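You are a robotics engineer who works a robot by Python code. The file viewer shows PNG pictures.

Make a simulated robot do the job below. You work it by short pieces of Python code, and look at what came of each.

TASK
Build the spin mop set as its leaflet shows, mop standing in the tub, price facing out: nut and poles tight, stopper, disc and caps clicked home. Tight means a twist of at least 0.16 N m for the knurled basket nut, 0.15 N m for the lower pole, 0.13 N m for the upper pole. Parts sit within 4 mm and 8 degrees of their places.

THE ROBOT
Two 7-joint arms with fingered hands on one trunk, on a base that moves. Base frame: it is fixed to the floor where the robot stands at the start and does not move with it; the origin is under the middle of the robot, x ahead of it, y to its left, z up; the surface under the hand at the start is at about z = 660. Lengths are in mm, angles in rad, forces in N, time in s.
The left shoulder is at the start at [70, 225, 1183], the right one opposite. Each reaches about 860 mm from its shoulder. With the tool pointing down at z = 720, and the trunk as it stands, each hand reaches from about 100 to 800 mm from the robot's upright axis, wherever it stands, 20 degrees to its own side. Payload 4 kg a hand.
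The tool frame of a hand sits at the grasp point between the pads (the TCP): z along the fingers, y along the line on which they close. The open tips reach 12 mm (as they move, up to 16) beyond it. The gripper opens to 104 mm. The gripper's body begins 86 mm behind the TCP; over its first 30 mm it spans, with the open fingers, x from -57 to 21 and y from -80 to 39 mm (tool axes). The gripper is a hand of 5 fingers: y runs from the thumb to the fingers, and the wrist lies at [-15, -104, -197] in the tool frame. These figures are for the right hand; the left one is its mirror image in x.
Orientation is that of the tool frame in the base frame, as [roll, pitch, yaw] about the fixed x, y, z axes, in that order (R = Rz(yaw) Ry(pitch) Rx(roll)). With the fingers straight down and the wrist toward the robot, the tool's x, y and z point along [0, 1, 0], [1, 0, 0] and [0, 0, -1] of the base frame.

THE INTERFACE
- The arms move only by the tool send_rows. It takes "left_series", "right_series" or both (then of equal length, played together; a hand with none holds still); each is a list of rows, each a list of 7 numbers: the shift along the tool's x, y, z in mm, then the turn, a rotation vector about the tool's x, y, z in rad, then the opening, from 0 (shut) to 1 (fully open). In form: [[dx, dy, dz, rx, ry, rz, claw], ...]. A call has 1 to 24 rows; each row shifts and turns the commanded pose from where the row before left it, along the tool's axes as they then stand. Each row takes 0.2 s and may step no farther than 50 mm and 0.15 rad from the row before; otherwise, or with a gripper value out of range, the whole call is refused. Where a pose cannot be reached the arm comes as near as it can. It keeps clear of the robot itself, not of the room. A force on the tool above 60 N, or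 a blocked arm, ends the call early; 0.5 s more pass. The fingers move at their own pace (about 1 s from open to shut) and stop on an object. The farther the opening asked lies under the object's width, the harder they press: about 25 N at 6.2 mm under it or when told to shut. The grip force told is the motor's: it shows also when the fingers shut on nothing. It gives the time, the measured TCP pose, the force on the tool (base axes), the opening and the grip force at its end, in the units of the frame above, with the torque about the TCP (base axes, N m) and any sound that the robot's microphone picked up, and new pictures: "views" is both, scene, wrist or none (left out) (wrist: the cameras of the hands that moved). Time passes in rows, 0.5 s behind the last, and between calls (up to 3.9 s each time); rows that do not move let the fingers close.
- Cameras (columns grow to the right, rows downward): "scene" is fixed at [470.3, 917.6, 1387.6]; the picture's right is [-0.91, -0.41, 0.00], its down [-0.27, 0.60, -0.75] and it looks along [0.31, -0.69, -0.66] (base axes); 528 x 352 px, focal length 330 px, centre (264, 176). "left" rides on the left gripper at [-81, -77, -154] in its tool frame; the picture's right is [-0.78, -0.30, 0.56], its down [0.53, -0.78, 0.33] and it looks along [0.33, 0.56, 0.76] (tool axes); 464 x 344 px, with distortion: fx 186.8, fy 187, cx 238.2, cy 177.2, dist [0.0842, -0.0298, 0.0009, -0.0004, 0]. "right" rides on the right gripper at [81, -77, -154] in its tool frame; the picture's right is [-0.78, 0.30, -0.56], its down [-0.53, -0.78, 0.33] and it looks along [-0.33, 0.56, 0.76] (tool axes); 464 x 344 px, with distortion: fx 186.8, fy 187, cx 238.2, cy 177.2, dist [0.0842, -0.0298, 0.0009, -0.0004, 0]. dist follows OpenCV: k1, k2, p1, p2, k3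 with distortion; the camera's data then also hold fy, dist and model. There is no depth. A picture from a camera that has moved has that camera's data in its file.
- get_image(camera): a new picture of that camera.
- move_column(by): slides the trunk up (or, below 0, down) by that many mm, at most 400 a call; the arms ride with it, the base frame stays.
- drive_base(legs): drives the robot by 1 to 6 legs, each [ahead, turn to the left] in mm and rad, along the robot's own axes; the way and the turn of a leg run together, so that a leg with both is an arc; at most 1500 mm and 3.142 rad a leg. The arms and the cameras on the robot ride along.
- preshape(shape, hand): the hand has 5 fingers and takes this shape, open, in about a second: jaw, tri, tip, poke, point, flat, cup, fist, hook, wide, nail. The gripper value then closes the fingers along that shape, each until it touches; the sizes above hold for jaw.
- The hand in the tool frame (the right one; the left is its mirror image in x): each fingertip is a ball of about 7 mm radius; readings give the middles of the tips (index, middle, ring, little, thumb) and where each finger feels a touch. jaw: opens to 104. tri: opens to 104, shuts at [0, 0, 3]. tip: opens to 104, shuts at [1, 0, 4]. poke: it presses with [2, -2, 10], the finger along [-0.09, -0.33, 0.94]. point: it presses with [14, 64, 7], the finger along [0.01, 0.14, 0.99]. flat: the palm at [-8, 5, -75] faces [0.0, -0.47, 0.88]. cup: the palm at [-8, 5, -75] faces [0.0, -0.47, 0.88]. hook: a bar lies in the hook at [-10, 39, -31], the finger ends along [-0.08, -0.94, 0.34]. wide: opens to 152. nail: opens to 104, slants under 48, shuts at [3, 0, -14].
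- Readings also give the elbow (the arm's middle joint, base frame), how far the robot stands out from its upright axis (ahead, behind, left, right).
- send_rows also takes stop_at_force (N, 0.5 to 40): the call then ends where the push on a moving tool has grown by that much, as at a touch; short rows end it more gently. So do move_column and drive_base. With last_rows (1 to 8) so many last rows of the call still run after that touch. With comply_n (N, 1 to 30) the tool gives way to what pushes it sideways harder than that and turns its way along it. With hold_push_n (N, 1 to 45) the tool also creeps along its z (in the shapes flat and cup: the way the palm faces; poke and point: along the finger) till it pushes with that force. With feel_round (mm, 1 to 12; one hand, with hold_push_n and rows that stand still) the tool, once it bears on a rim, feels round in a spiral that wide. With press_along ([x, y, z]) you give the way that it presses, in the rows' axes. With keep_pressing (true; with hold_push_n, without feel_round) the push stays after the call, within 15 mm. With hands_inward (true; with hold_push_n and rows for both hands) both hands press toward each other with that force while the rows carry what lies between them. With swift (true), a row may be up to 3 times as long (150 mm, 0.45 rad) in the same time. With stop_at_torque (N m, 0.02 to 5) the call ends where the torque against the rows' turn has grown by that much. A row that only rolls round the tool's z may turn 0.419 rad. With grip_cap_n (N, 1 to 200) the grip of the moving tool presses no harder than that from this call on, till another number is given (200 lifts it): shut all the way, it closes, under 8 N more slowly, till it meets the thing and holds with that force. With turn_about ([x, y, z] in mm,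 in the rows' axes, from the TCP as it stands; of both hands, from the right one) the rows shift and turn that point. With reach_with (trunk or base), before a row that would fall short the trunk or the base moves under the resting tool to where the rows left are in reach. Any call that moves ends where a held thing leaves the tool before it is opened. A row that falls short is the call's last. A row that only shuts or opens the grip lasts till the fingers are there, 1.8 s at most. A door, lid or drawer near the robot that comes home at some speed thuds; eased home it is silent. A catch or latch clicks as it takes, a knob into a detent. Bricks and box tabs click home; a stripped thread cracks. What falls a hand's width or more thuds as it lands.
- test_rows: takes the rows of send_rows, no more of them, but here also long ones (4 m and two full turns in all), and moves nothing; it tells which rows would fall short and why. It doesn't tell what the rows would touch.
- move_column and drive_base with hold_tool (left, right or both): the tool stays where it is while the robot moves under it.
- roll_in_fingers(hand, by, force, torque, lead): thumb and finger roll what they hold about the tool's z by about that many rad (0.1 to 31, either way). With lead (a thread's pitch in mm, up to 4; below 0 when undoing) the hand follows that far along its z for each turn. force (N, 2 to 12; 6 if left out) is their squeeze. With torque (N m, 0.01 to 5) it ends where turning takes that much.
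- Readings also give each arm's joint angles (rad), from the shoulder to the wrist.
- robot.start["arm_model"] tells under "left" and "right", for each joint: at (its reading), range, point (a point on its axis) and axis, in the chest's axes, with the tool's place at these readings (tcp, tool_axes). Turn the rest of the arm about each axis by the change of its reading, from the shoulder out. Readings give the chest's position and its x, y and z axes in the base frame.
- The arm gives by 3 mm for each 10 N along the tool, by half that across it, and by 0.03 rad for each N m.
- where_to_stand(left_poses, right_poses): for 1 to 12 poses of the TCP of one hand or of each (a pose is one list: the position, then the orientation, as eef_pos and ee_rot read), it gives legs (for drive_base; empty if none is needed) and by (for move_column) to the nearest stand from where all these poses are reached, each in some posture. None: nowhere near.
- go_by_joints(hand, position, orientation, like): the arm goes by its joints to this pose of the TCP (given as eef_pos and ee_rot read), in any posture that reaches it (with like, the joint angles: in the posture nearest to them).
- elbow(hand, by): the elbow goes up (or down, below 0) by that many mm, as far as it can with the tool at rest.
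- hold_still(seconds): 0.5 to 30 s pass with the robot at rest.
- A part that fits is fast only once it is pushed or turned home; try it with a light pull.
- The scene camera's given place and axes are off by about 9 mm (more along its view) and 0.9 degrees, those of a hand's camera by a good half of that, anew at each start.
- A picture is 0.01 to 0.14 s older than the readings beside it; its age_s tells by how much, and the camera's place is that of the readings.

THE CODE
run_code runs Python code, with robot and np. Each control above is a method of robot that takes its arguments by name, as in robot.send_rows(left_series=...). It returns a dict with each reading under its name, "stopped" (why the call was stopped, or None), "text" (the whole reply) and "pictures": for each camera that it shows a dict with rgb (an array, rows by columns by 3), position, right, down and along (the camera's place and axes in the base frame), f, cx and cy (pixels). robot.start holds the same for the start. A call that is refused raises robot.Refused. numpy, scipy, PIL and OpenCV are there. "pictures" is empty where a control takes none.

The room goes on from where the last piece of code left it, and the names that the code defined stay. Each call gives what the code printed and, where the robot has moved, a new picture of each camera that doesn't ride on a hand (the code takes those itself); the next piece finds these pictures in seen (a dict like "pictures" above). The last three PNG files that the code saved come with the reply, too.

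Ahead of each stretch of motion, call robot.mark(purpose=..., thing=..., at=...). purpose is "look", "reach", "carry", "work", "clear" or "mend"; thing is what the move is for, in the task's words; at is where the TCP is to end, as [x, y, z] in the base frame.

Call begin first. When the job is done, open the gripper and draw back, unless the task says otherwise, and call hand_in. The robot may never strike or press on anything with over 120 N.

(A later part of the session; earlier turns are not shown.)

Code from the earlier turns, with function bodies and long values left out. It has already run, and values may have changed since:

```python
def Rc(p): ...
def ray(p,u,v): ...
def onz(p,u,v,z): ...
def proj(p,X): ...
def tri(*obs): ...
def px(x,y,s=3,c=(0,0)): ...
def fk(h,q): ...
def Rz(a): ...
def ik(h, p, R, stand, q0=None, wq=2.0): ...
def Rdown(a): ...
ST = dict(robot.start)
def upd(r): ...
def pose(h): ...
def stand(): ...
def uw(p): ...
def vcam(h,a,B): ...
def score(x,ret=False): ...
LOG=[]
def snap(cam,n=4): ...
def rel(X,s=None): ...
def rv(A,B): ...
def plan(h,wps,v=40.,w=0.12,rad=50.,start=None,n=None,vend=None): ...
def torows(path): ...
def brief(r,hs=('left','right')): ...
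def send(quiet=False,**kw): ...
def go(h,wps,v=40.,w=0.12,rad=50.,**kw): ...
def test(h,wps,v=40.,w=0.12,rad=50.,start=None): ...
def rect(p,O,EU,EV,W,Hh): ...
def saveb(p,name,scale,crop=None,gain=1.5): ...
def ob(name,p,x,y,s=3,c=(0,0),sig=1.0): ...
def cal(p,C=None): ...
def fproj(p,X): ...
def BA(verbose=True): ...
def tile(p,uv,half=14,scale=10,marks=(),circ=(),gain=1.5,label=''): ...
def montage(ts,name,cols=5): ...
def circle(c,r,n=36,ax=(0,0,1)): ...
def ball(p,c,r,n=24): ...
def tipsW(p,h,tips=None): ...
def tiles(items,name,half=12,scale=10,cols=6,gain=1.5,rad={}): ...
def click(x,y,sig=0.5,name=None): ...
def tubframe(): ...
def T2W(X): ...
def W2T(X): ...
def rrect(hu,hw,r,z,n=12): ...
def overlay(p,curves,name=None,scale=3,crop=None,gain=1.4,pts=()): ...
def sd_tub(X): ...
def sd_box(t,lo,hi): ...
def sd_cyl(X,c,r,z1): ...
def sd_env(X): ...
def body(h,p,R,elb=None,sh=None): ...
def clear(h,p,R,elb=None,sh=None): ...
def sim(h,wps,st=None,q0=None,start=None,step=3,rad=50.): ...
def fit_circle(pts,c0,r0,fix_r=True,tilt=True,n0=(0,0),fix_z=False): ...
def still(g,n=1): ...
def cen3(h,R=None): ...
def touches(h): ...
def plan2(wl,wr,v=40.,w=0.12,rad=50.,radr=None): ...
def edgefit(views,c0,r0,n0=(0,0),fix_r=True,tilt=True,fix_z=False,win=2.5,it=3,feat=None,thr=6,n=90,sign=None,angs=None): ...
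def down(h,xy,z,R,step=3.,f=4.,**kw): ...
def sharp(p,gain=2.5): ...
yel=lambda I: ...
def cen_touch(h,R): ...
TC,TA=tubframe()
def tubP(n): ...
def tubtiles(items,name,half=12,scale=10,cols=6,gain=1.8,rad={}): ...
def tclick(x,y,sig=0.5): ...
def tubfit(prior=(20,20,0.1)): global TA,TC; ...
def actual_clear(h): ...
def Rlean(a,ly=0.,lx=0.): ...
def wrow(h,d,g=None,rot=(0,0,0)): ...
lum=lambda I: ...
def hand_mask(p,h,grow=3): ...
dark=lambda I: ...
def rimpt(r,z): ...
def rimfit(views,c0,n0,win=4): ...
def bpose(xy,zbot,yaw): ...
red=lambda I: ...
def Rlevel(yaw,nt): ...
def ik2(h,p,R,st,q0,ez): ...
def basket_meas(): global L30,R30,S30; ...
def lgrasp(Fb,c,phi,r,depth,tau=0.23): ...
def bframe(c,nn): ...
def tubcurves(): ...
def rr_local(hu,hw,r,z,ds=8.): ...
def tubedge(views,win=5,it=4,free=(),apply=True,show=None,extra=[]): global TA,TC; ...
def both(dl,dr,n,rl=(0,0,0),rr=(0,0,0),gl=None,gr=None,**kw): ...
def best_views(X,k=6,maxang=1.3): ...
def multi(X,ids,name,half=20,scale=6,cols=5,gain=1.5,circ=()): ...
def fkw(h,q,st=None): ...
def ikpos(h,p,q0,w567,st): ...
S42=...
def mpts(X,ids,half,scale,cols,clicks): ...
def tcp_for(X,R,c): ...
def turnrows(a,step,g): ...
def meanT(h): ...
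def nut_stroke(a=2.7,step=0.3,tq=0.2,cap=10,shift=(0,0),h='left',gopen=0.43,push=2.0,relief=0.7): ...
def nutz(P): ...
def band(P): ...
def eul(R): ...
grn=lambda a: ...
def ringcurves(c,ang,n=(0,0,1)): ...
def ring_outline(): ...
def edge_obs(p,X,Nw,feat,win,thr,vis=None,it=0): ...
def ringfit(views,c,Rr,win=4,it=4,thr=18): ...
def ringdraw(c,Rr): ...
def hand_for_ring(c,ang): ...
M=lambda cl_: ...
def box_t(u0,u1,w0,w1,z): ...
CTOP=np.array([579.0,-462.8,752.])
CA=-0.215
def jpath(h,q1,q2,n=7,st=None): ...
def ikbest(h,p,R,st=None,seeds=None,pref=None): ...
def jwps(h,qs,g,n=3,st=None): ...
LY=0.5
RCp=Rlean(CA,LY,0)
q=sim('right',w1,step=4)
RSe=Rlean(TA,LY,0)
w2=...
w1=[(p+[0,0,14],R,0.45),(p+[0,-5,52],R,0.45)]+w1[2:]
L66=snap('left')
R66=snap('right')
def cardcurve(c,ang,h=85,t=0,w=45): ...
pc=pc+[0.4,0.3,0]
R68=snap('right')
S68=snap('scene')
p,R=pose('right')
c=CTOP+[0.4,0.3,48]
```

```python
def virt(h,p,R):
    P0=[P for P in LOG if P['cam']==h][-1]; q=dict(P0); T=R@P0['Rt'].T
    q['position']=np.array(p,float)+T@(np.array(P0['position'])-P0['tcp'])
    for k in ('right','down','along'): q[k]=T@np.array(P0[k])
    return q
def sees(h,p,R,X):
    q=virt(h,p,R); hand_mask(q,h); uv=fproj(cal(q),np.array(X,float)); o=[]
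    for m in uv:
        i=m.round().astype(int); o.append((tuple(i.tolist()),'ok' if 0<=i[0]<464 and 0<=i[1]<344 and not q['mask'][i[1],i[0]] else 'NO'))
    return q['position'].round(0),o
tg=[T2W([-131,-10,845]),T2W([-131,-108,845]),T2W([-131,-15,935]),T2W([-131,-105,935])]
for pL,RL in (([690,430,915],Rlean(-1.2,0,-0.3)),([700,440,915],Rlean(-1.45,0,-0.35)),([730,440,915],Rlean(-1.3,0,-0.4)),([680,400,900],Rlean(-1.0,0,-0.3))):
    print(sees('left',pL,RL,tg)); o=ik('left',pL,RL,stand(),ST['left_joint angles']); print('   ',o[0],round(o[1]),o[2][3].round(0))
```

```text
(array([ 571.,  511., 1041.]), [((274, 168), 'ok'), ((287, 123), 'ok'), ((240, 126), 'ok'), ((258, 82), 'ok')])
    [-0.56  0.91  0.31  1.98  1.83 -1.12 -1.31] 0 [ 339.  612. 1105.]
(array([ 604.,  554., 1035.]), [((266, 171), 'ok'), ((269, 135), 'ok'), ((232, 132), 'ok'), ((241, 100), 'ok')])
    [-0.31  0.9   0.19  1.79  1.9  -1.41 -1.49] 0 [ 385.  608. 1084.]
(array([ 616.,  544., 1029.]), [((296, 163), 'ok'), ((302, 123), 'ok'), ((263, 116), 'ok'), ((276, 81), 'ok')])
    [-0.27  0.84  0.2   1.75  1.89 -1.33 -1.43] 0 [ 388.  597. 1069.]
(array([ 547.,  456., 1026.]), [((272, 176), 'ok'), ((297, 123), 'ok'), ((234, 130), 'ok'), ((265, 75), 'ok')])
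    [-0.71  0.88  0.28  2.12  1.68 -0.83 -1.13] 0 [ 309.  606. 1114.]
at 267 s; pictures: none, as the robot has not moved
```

```python
pL=np.array([772,415,912.]); RL=Rlean(-1.5,0,-0.35); print(sees('left',pL,RL,tg))
p,R=pose('right')
CT_t=R.T@(CTOP+[0.8,2.0,48]-p)   # card top centre in the tool
def hand_for_card(X,Rh): return (np.array(X,float)-Rh@CT_t,Rh,0)
RSe=Rz(TA+0.21)@R
w2=[([680,-390,865],Rlean(-0.3,0.47,0),0),([810,-150,935],Rlean(-0.1,0.45,0),0),([790,90,985],Rlean(-0.1,0.47,0),0),hand_for_card(T2W([-128,-85,985]),RSe),hand_for_card(T2W([-131,-59.5,950]),RSe)]
wl=[(pL,RL,0.5)]
test('right',w2); test('left',wl)
rl,rr=plan2(wl,w2,v=38,rad=40)
r=send(left=rl,right=rr)
L69=snap('left'); R69=snap('right'); p,R=pose('right'); c=p+R@CT_t
slot=[box_t(-136.3,-126.5,-108,-10.5,845)]
overlay(R69,[cardcurve(c,TA,82,-1.5)]+slot,'a.png',7,gain=1.5,crop=(150,130,330,310))
overlay(L69,[cardcurve(c,TA,82,-1.5)]+slot,'b.png',9,gain=1.5,crop=(210,70,340,210))
```

```text
(array([ 682.,  534., 1032.]), [((307, 157), 'ok'), ((300, 119), 'ok'), ((274, 106), 'ok'), ((273, 75), 'ok')])
every row is in reach
right fingertips at the last pose, as now bent (base frame): [[692.0, 266.0, 941.0], [690.0, 250.0, 932.0], [669.0, 206.0, 986.0], [665.0, 194.0, 984.0], [678.0, 260.0, 937.0]]
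every row is in reach
left fingertips at the last pose, as now bent (base frame): [[767.0, 382.0, 919.0], [785.0, 382.0, 920.0], [796.0, 441.0, 962.0], [807.0, 445.0, 968.0], [771.0, 445.0, 898.0]]
t=274.0 stopped=None
 left p=[773.3 414.4 913.5] yaw=-1.497 z=[0.02, -0.343, -0.939] F=[-0.5, -0.2, -0.1] T=[0.03, 0.01, 0.0] gap=51.6 gf=0.1 elbow=[469.9, 613.9, 1093.0] q=[0.11, 0.96, -0.24, 1.61, 1.95, -1.34, -1.49]
 right p=[683.6 256.2 940.1] yaw=-0.206 z=[0.094, 0.468, -0.879] F=[0.5, 0.2, -0.2] T=[0.0, 0.01, -0.01] gap=0.0 gf=8.0 elbow=[469.1, -83.6, 956.8] q=[0.1, 0.0, -1.18, 2.1, -0.47, -1.57, 1.44]
 right_touch: [[9.0, 1.4, 4.2], [-8.8, 1.9, 3.1], -, -, [0.2, -1.2, 3.3]] | left joints allow a turn about the tool's z of: [2.094, -1.047] | right joints allow a turn about the tool's z of: [0.175, -3.665]
at 274 s; pictures: scene, a.png, b.png
```

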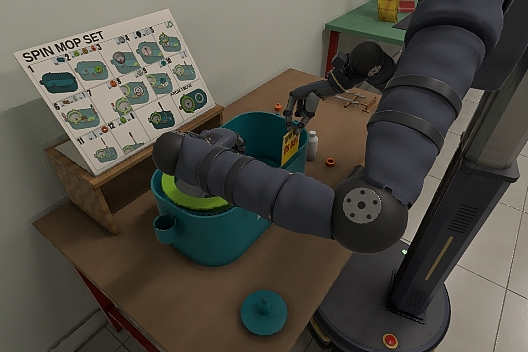

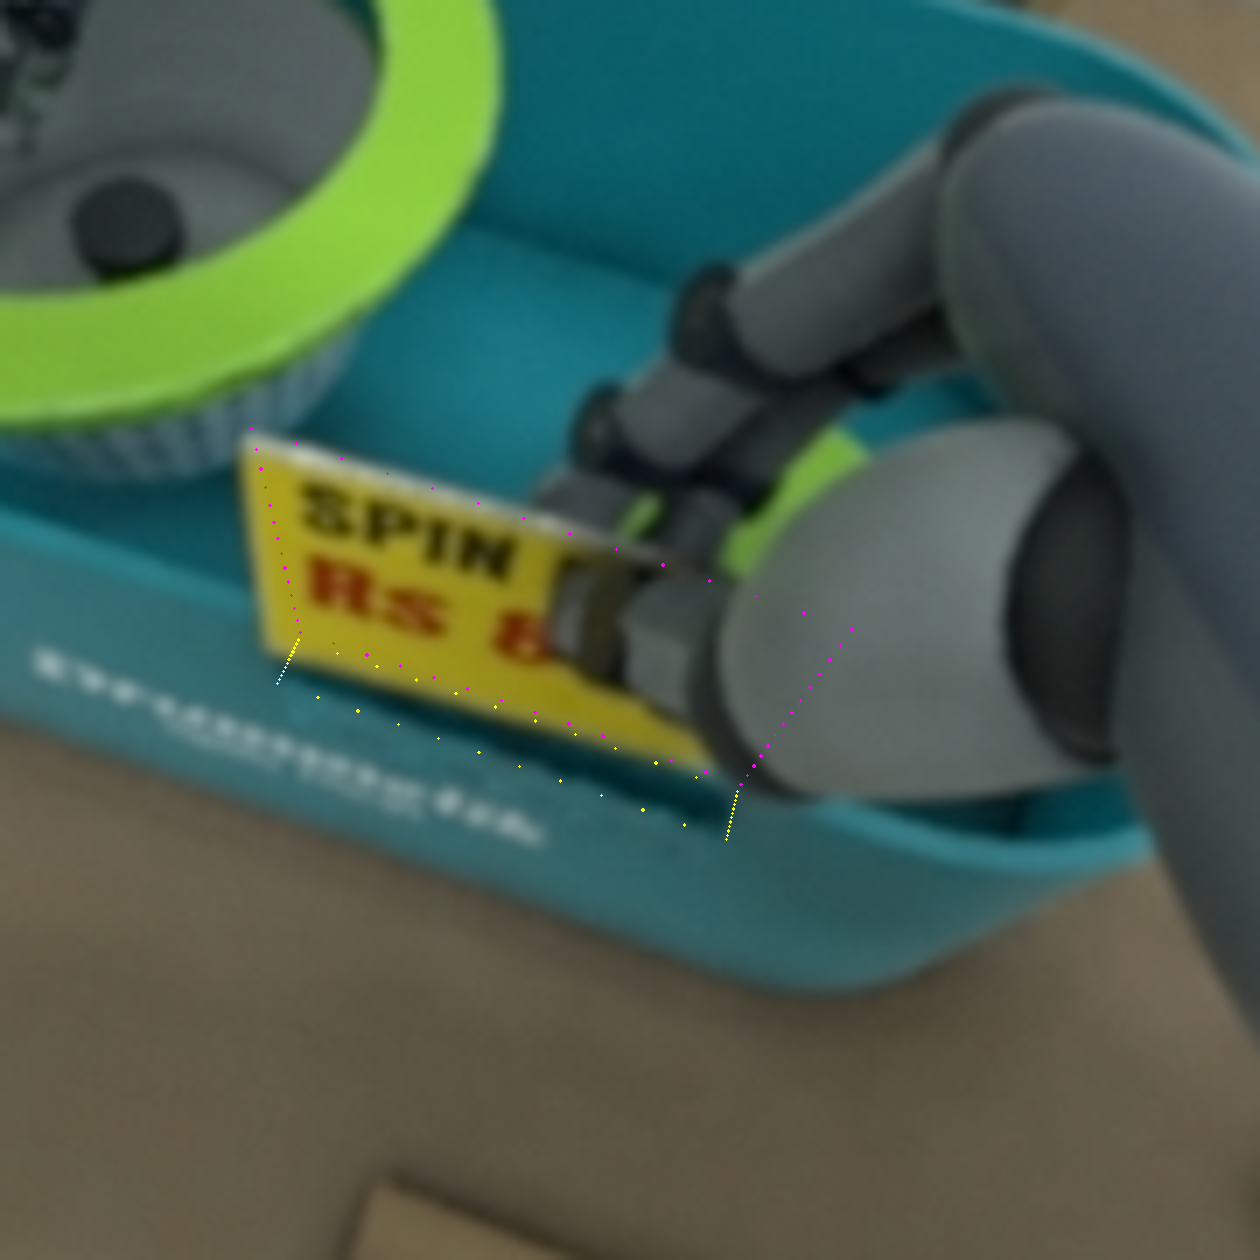

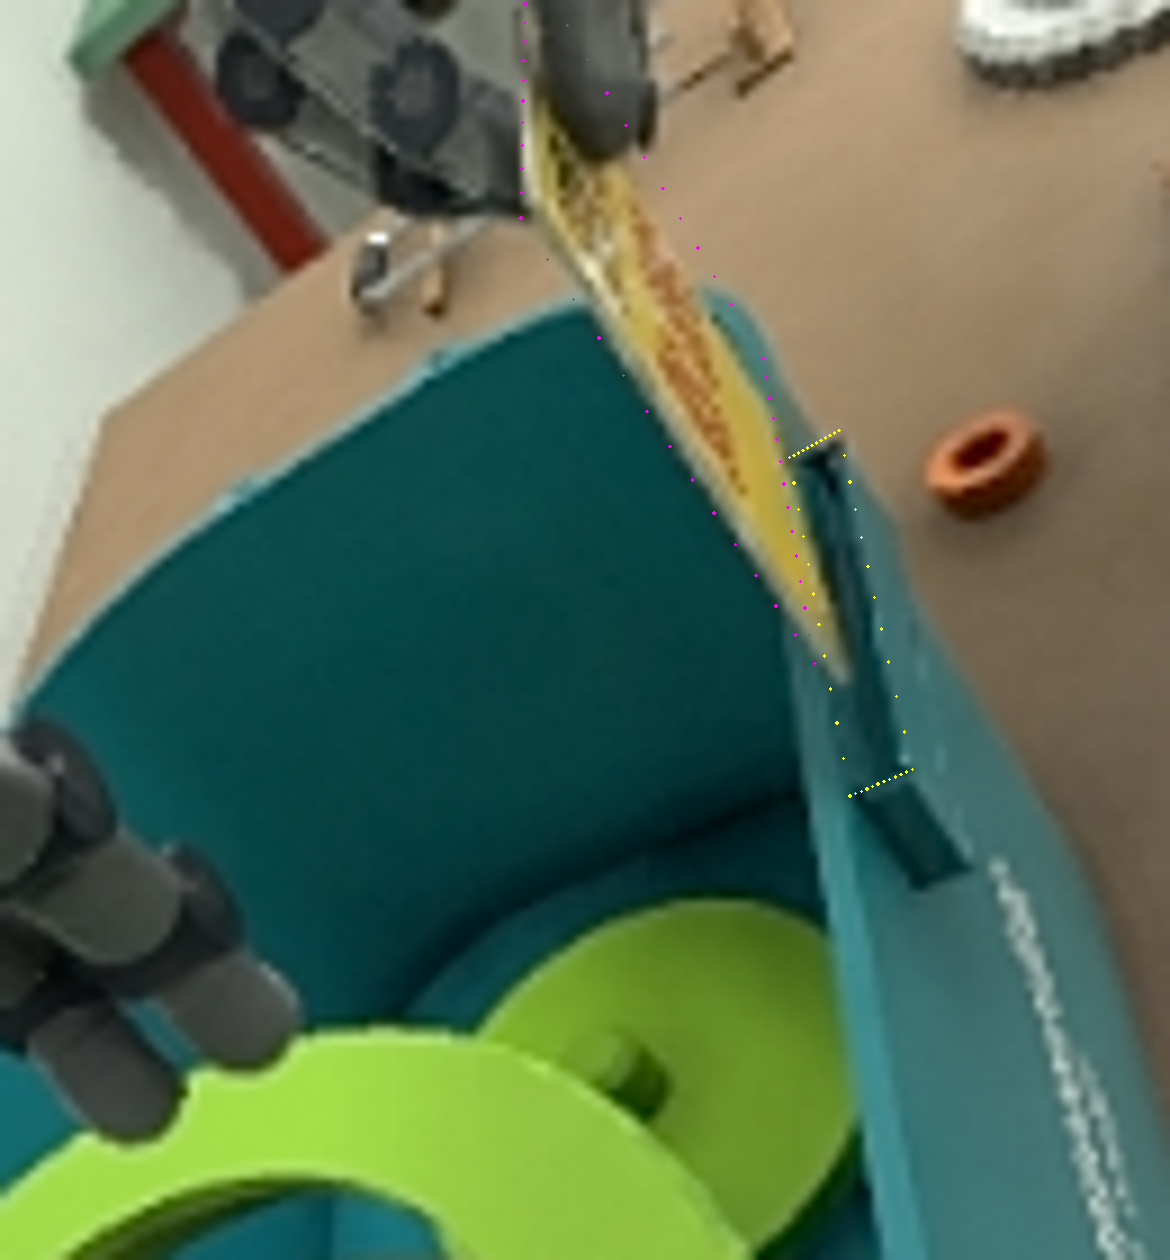

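```python
S69=snap('scene',6)
saveb(R69,'a.png',13,gain=2.3,crop=(175,185,275,265))
saveb(L69,'b.png',18,gain=1.8,crop=(280,105,330,175))
saveb(S69,'c.png',18,gain=1.6,crop=(270,120,320,185))
```

```text
at 274 s; pictures: a.png, b.png, c.png
```

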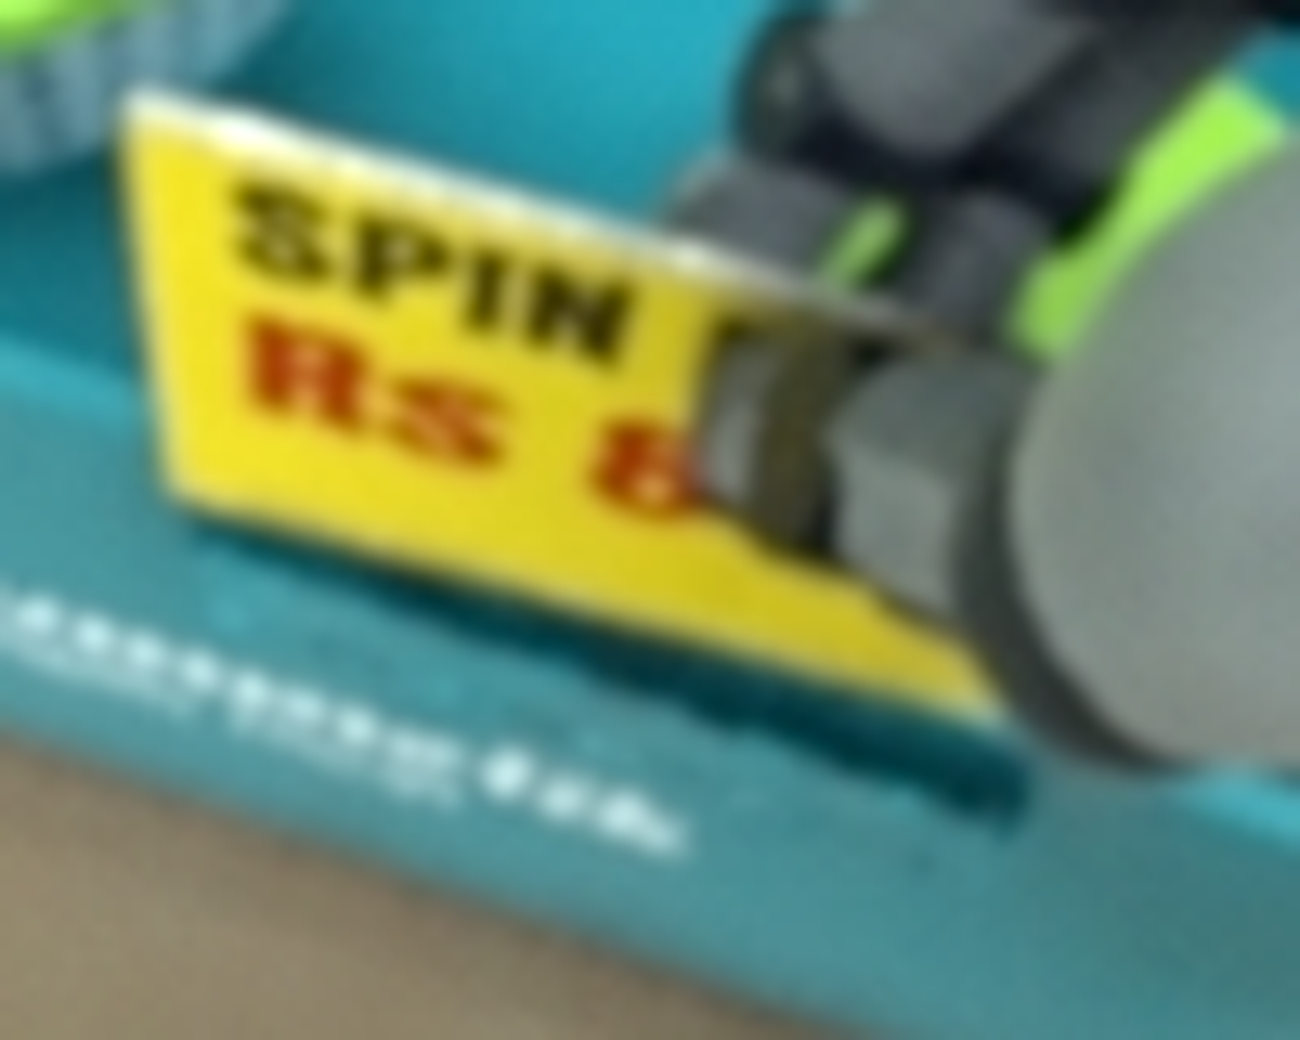

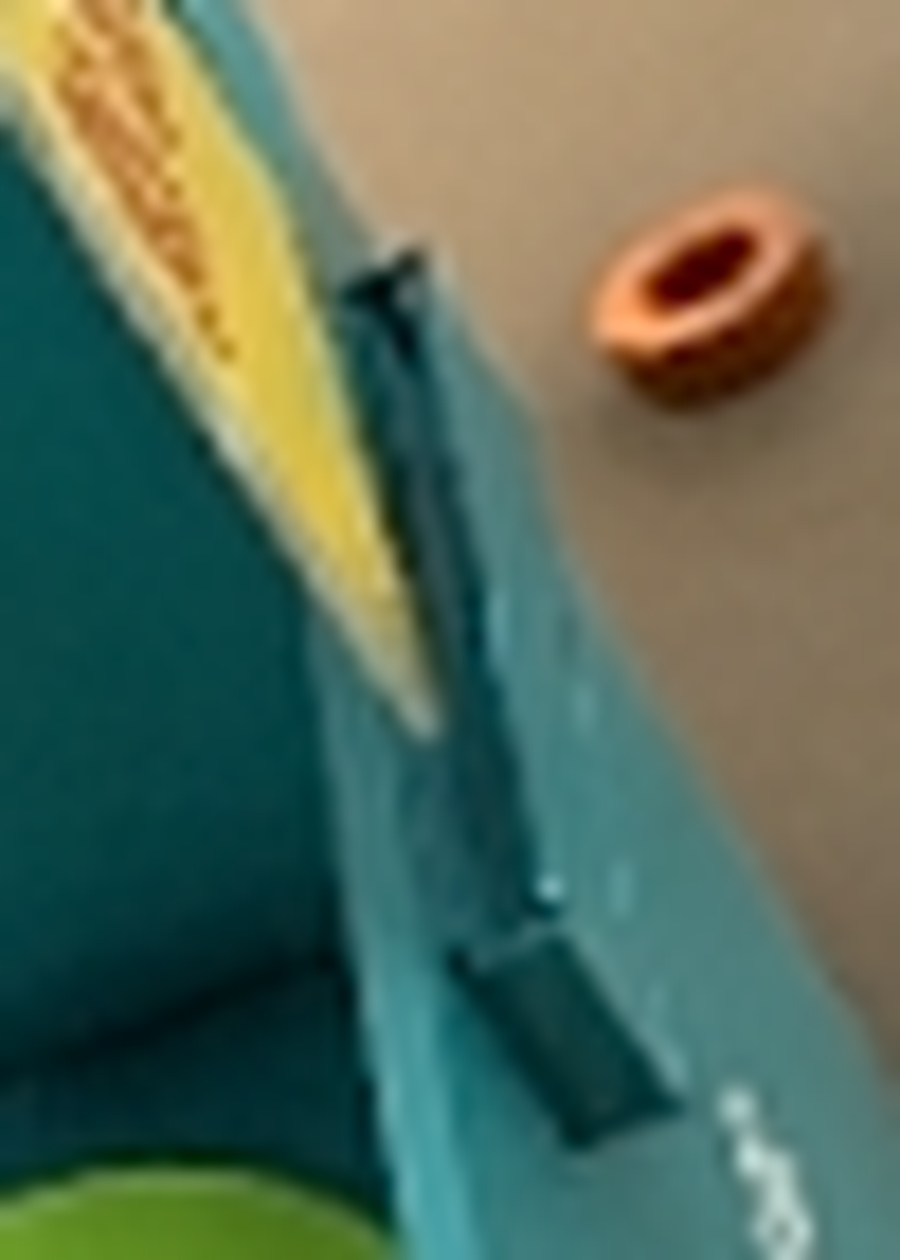

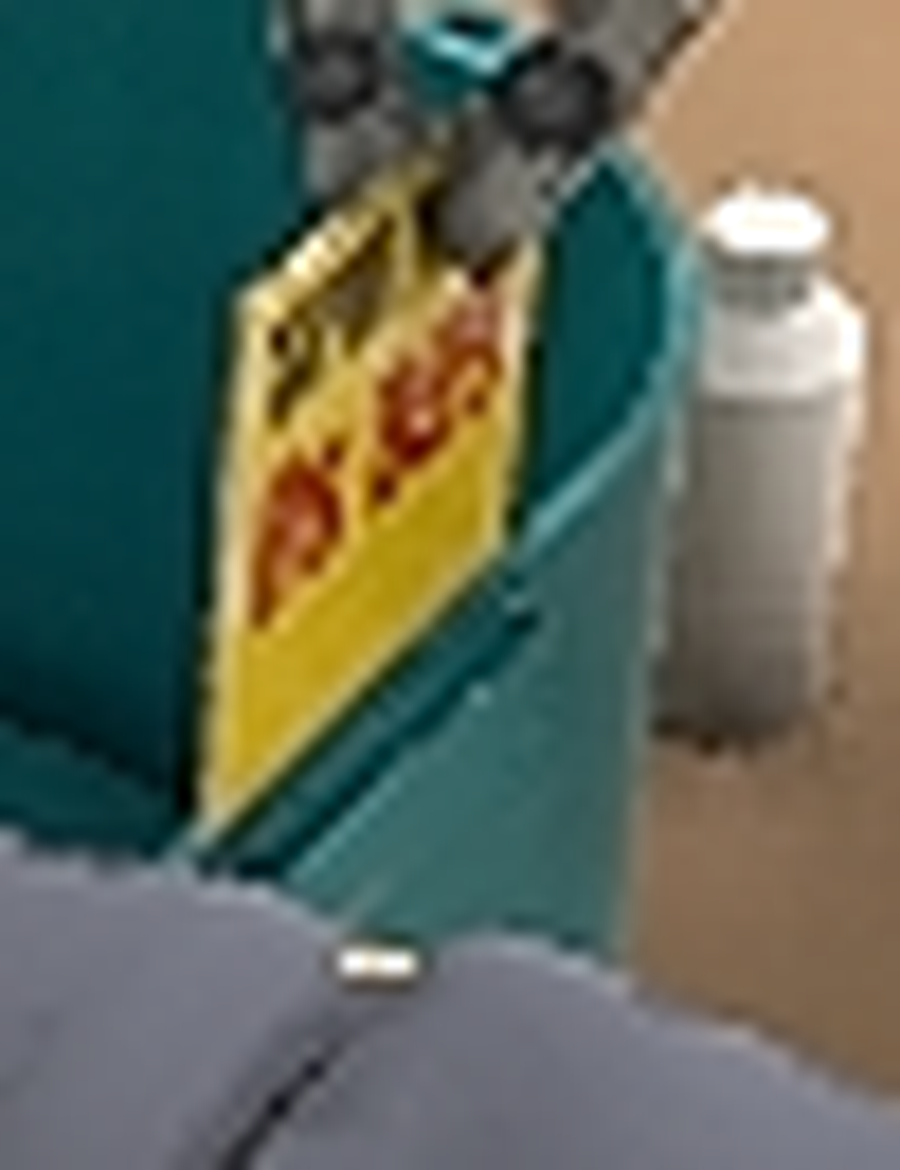

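```python
a=lambda x,y:(cal(R69),*px(x,y,13,(175,185))); b=lambda x,y:(cal(L69),*px(x,y,18,(280,105))); s=lambda x,y:(cal(S69),*px(x,y,18,(270,120)))
pts_={}
for nm,o in dict(TL=[a(118,118),(cal(L69),*px(540,205,9,(210,70))),s(243,305)],BL=[a(168,503),b(443,735),s(205,850)],BR=[a(1005,728),b(277,185),s(505,545)],slotR=[a(1015,845),b(430,240),s(545,625)],slotL=[a(178,532),b(572,915)]).items():
    X,e=tri(*o); pts_[nm]=W2T(X); print(nm,W2T(X).round(1),e, W2T(tri(*o[:2])[0]).round(1))
for nm,o in dict(slit_r=b(385,300),slit_l=b(505,935),in_l=b(455,955),in_r=b(340,290)).items(): print(nm,W2T(onz(*o,845)).round(1))
print(np.linalg.norm(pts_['BL']-pts_['BR']),np.linalg.norm(pts_['BL']-pts_['TL']))
```

```text
TL [-134.6  -15.3  950.3] [0.9  0.47 1.18] [-135.   -15.2  949.7]
BL [-136.3  -10.3  864.9] [1.08 0.77 0.83] [-136.7  -10.6  865.2]
BR [-129.2 -101.1  860. ] [0.65 0.74 0.97] [-129.5 -101.4  860.6]
slotR [-135.8 -106.5  844. ] [0.95 1.25 2.07] [-136.7 -107.2  844. ]
slotL [-135.9   -8.4  846.3] [1.09 1.09] [-135.9   -8.4  846.3]
slit_r [-132.2 -100.   845. ]
slit_l [-131.6  -10.5  845. ]
in_l [-127.7  -10.6  845. ]
in_r [-128.3 -105.4  845. ]
91.28564715600083 85.61863716498878
at 274 s; pictures: none, as the robot has not moved
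```

```python
def cardframe(BL,BR,TL):
    e=BL-BR; e/=np.linalg.norm(e); z=TL-BL; z-=e*(z@e); z/=np.linalg.norm(z); n=np.cross(e,z)
    return (BL+BR)/2+1.5*n,np.column_stack([n,e,z])
cb_,Rcard=cardframe(*[T2W(pts_[k]) for k in ('BL','BR','TL')]); p,R=pose('right')
CB_t=R.T@(cb_-p); CR_t=R.T@Rcard
def hand_for_card(X):
    Rh=Rz(TA)@CR_t.T; return (np.array(X,float)-Rh@CB_t,Rh,0)
rows=torows(plan('right',[hand_for_card(T2W([-131.5,-58.2,852]))],v=4,w=0.025))+still(0.0,2)
r=send(right=rows)
L70=snap('left'); R70=snap('right')
def carddraw():
    p,R=pose('right'); c=p+R@CB_t; M=R@CR_t; C=[c+M@[-1.5,w,z] for w,z in ((45.5,0),(-45.5,0),(-45.5,85.5),(45.5,85.5))]
    return np.vstack([np.linspace(a,b,10) for a,b in zip(C,C[1:]+C[:1])])
overlay(R70,[carddraw()],'a.png',13,gain=2.3,crop=(175,185,275,265))
overlay(L70,[carddraw()],'b.png',18,gain=1.8,crop=(280,105,330,175))
```

```text
t=275.7 stopped=None
 right p=[682.2 259.9 930.4] yaw=-0.281 z=[0.134, 0.411, -0.902] F=[0.1, -0.3, -0.3] T=[-0.02, -0.02, -0.01] gap=0.0 gf=7.4 elbow=[482.2, -75.8, 958.9] q=[0.14, -0.03, -1.25, 2.04, -0.54, -1.66, 1.53]
 right_touch: [[9.0, 1.1, 4.4], [-9.0, 1.0, 3.9], -, -, [0.0, -0.8, 3.3]] | right joints allow a turn about the tool's z of: [0.175, -3.491]
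at 276 s; pictures: scene, a.png, b.png
```

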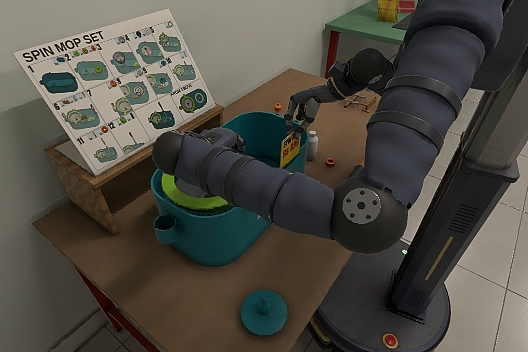

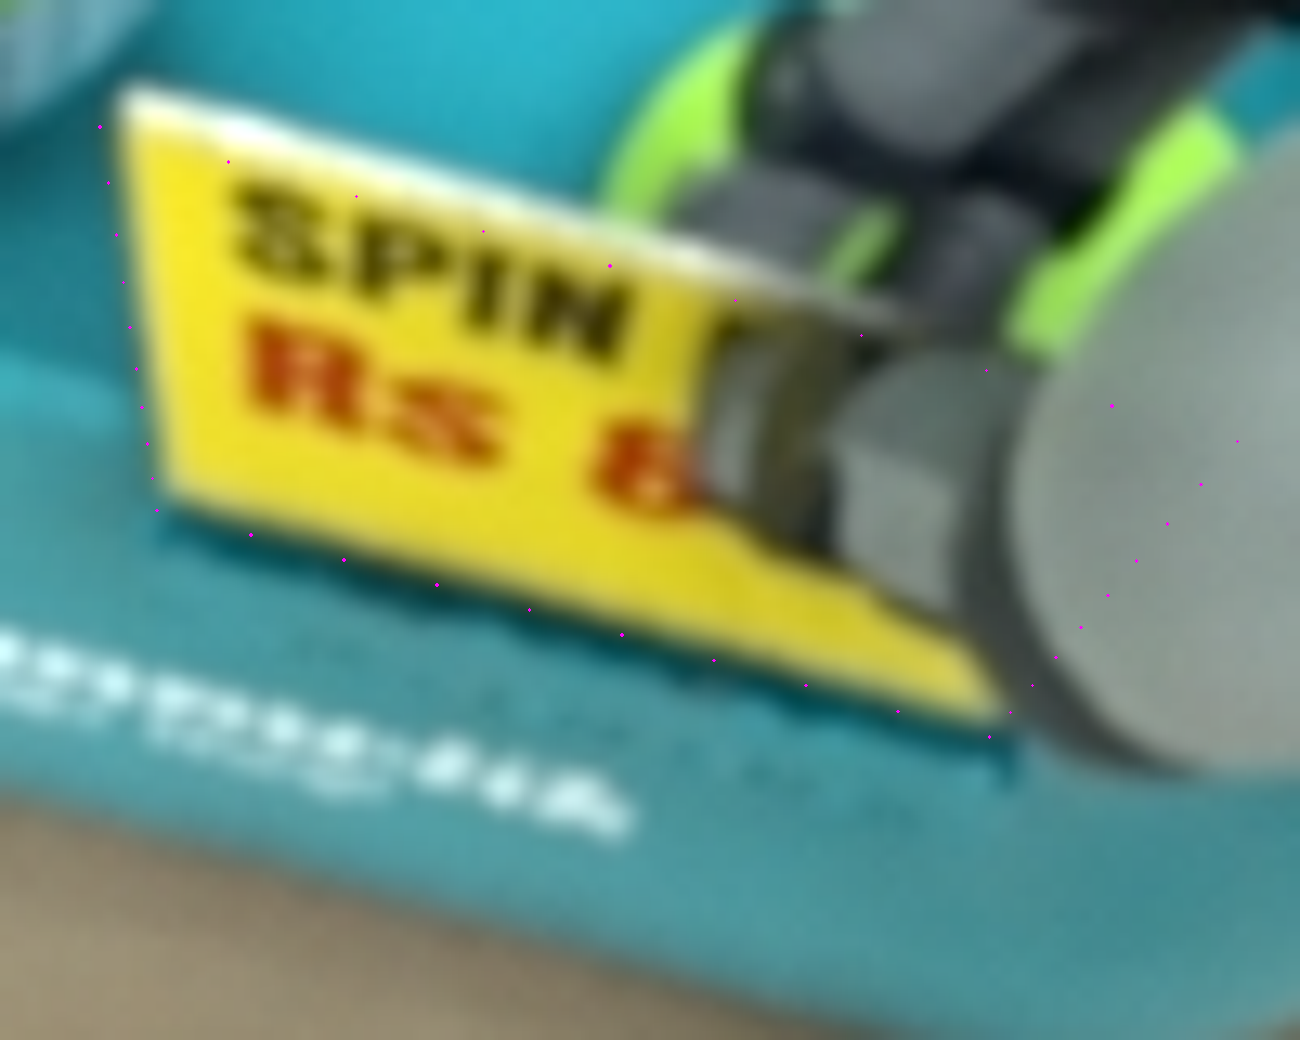

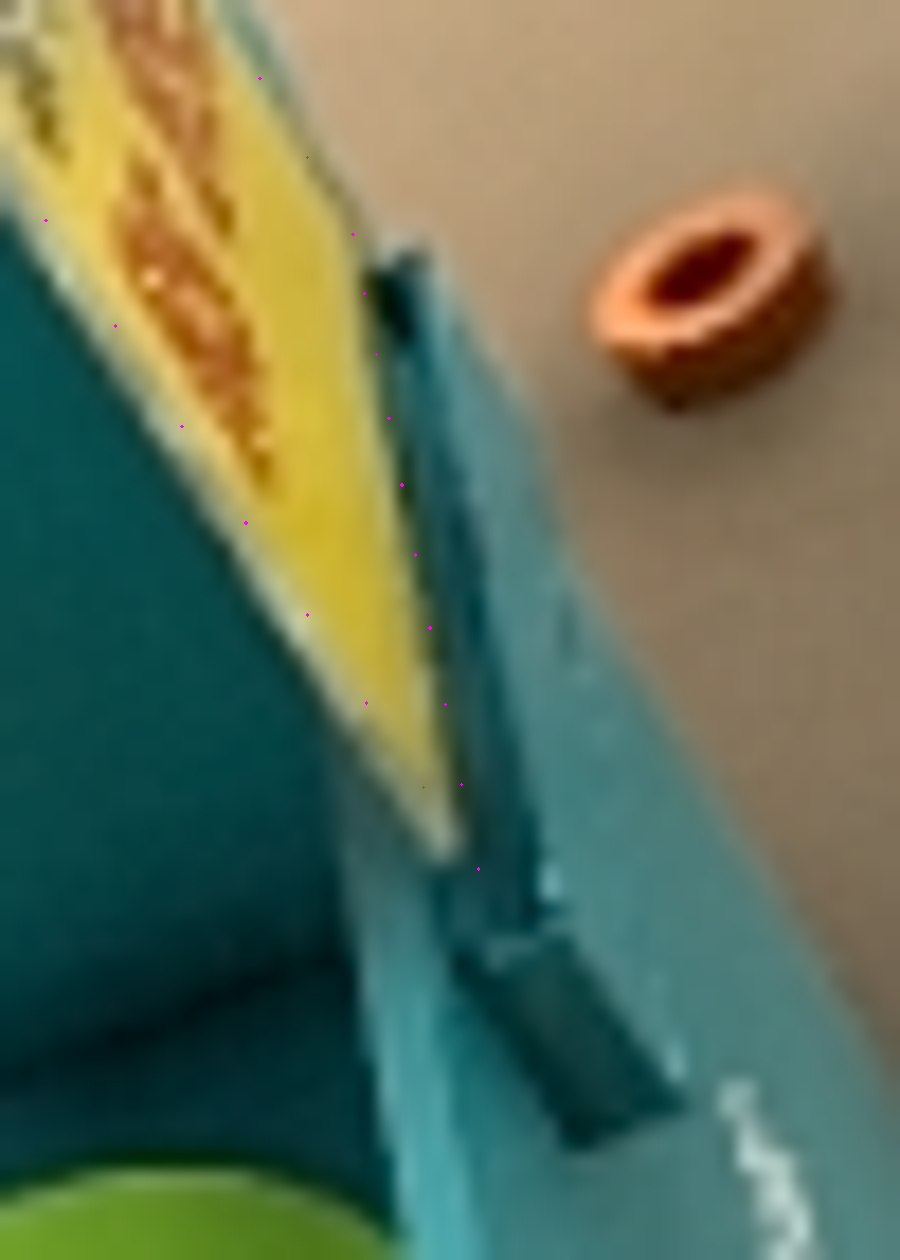

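```python
a=lambda x,y:(cal(R70),*px(x,y,13,(175,185))); b=lambda x,y:(cal(L70),*px(x,y,18,(280,105)))
for nm,o in dict(BL=[a(168,503),b(460,858)],BR=[a(1005,728),b(347,225)],slotR=[a(1010,795),b(430,240)],slotL=[a(152,555),b(572,918)]).items():
    X,e=tri(*o); print(nm,W2T(X).round(1),e)
d=Rz(TA)@np.array([-0.7,0,0])
rows=[wrow('right',d+[0,0,-1.5])]+[wrow('right',[0,0,-2])]*5+[wrow('right',[0,0,-3])]*7
r=send(right=rows,stop_at_force=2.8)
L71=snap('left'); R71=snap('right')
overlay(R71,[carddraw()],'a.png',10,gain=2.3,crop=(165,185,285,275))
overlay(L71,[carddraw()],'b.png',14,gain=1.8,crop=(260,95,330,175))
```

```text
BL [-131.6  -11.7  852.9] [0.07 0.07]
BR [-131.5 -103.1  852.4] [0.46 0.46]
slotR [-136.1 -106.2  844.8] [0.8 0.8]
slotL [-135.4  -10.7  843.9] [0.76 0.76]
t=278.9 stopped=stopped in row 13 (right hand): the force on the tool changed by as much as was asked; the commanded pose now lies on the row's line, as far along as the tool got
 right p=[681.1 261.2 902.5] yaw=-0.280 z=[0.133, 0.411, -0.902] F=[-0.1, 0.6, 1.9] T=[0.01, -0.02, 0.02] gap=0.0 gf=7.6 elbow=[470.5, -83.0, 957.8] q=[0.11, 0.0, -1.26, 1.98, -0.55, -1.58, 1.58]
 right_touch: [[7.9, 0.9, 4.0], [-10.3, 1.4, 3.0], -, -, [-0.2, -0.4, 3.6]] | right joints allow a turn about the tool's z of: [0.175, -3.491] | stopped in row 13 (right hand): the force on the tool changed by as much as was asked; the commanded pose now lies on the row's line, as far along as the tool got
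at 279 s; pictures: scene, a.png, b.png
```

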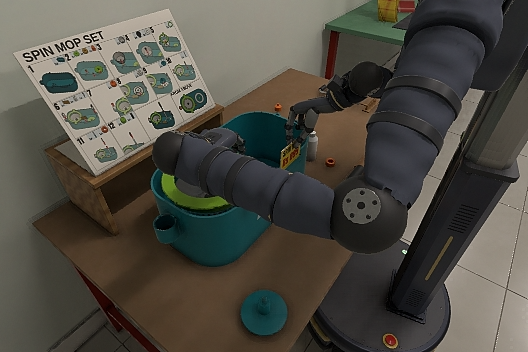

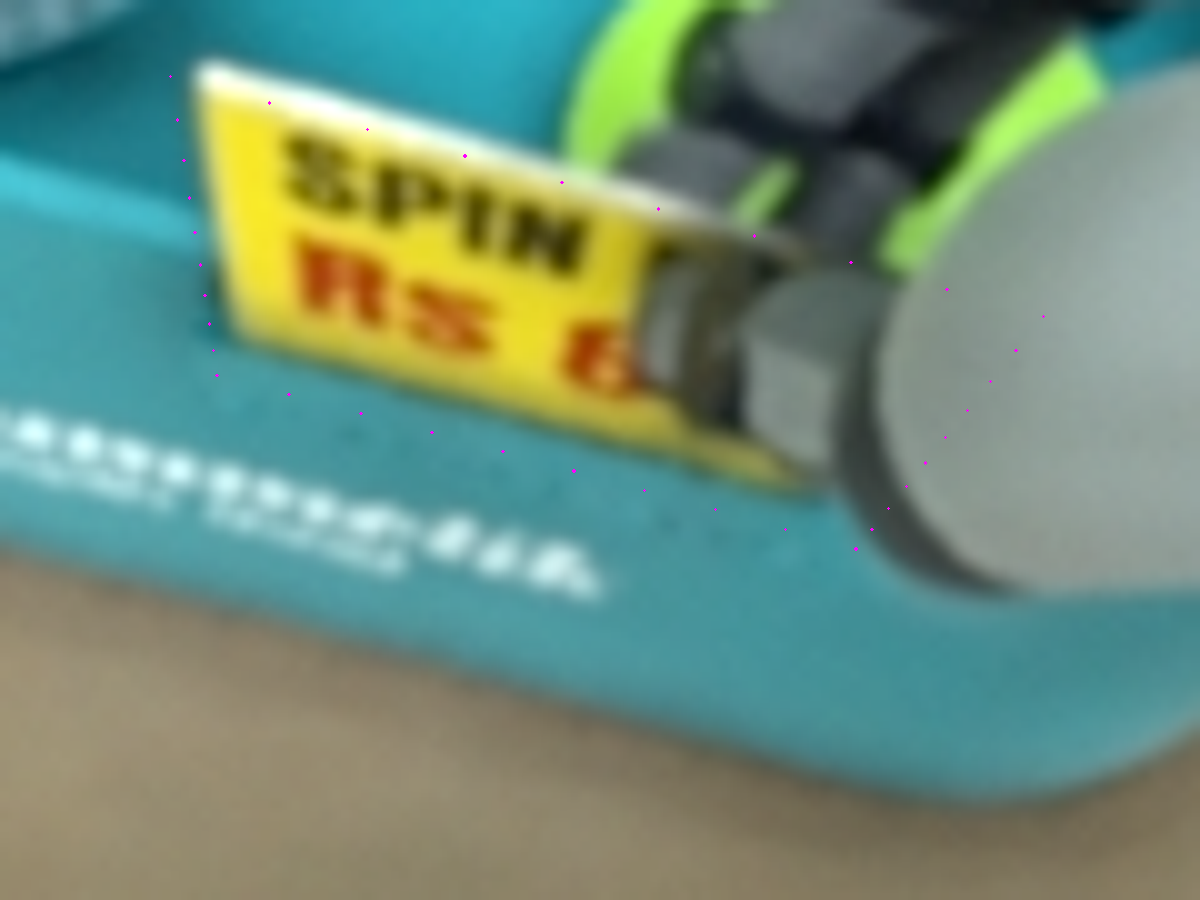

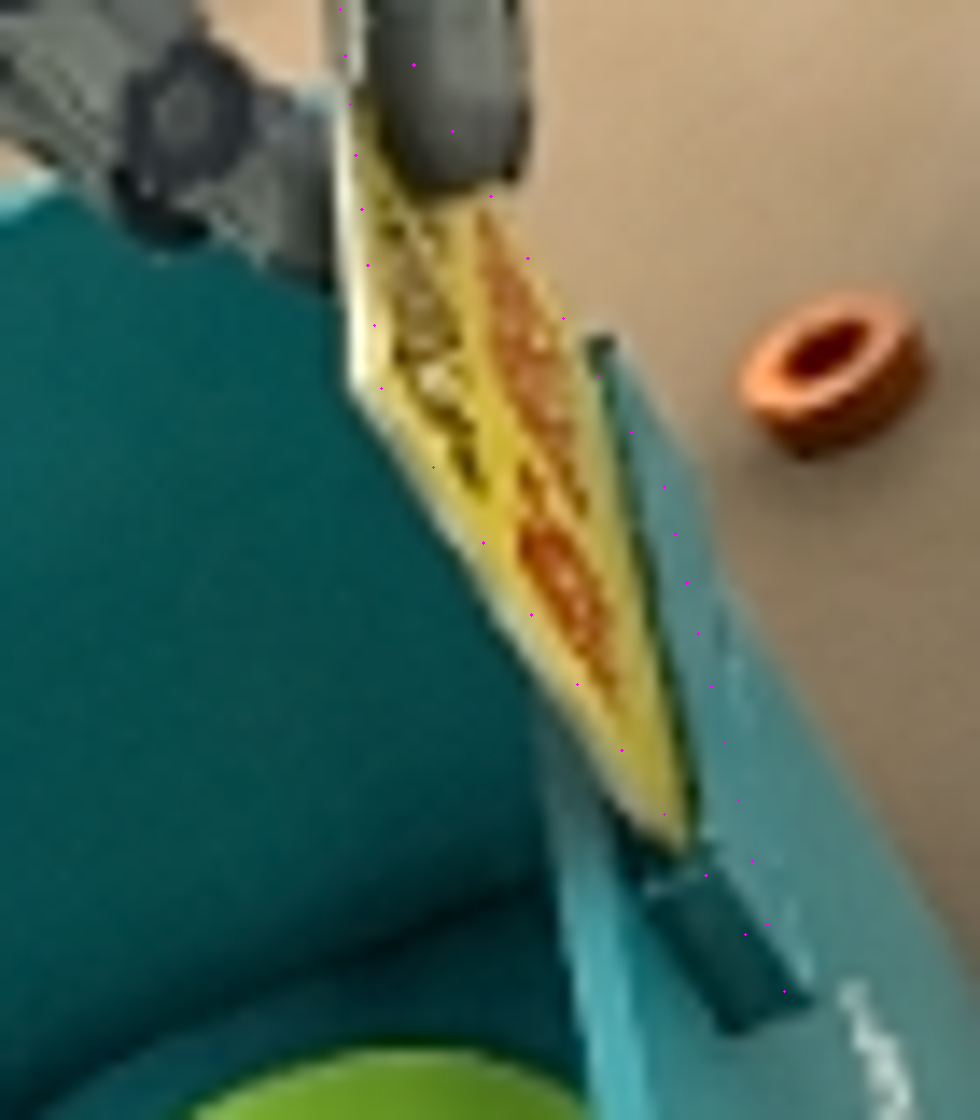

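```python
BT=np.array([706.5,-1.5,768.])
def bottlecurves(c,n=(0,0,1)):
    n=np.array(n,float); return [circle(c,11.5,24,n),circle(c-n*14,11.5,24,n),circle(c-n*24,19,24,n),circle(c-n*107,19,24,n)]
v=best_views(BT-[0,0,40],30,1.5); print([(float(a[0]),a[1]) for a in v])
multi(BT-[0,0,50],[126,92,97,S69['id'],125,2,5,96],'a.png',half=60,scale=3,cols=4,gain=1.1,circ=bottlecurves(BT))
HO=T2W([0,257,812])
multi(HO-[0,0,20],[78,81,87,88,S42['id'],89],'b.png',half=55,scale=4,cols=3,gain=1.7,circ=[circle(HO,21,24),circle(HO,25,24),circle(HO-[0,0,50],25,24)])
saveb(R68,'c.png',8,crop=(185,120,305,240),gain=1.3)
```

```text
[(1.36, 128), (1.51, 126), (1.73, 20), (1.73, 21), (1.77, 95), (1.98, 17), (1.99, 22), (1.99, 92), (2.34, 5), (2.51, 153), (2.61, 148), (2.63, 2), (2.63, 151), (2.74, 1), (3.27, 152), (3.28, 147), (3.28, 150), (3.42, 69), (3.42, 72), (3.42, 74), (3.44, 76), (3.45, 78), (3.49, 0), (3.49, 3), (3.49, 6), (3.49, 10), (3.49, 12), (3.49, 14), (3.49, 19), (3.49, 24)]
at 279 s; pictures: a.png, b.png, c.png
```

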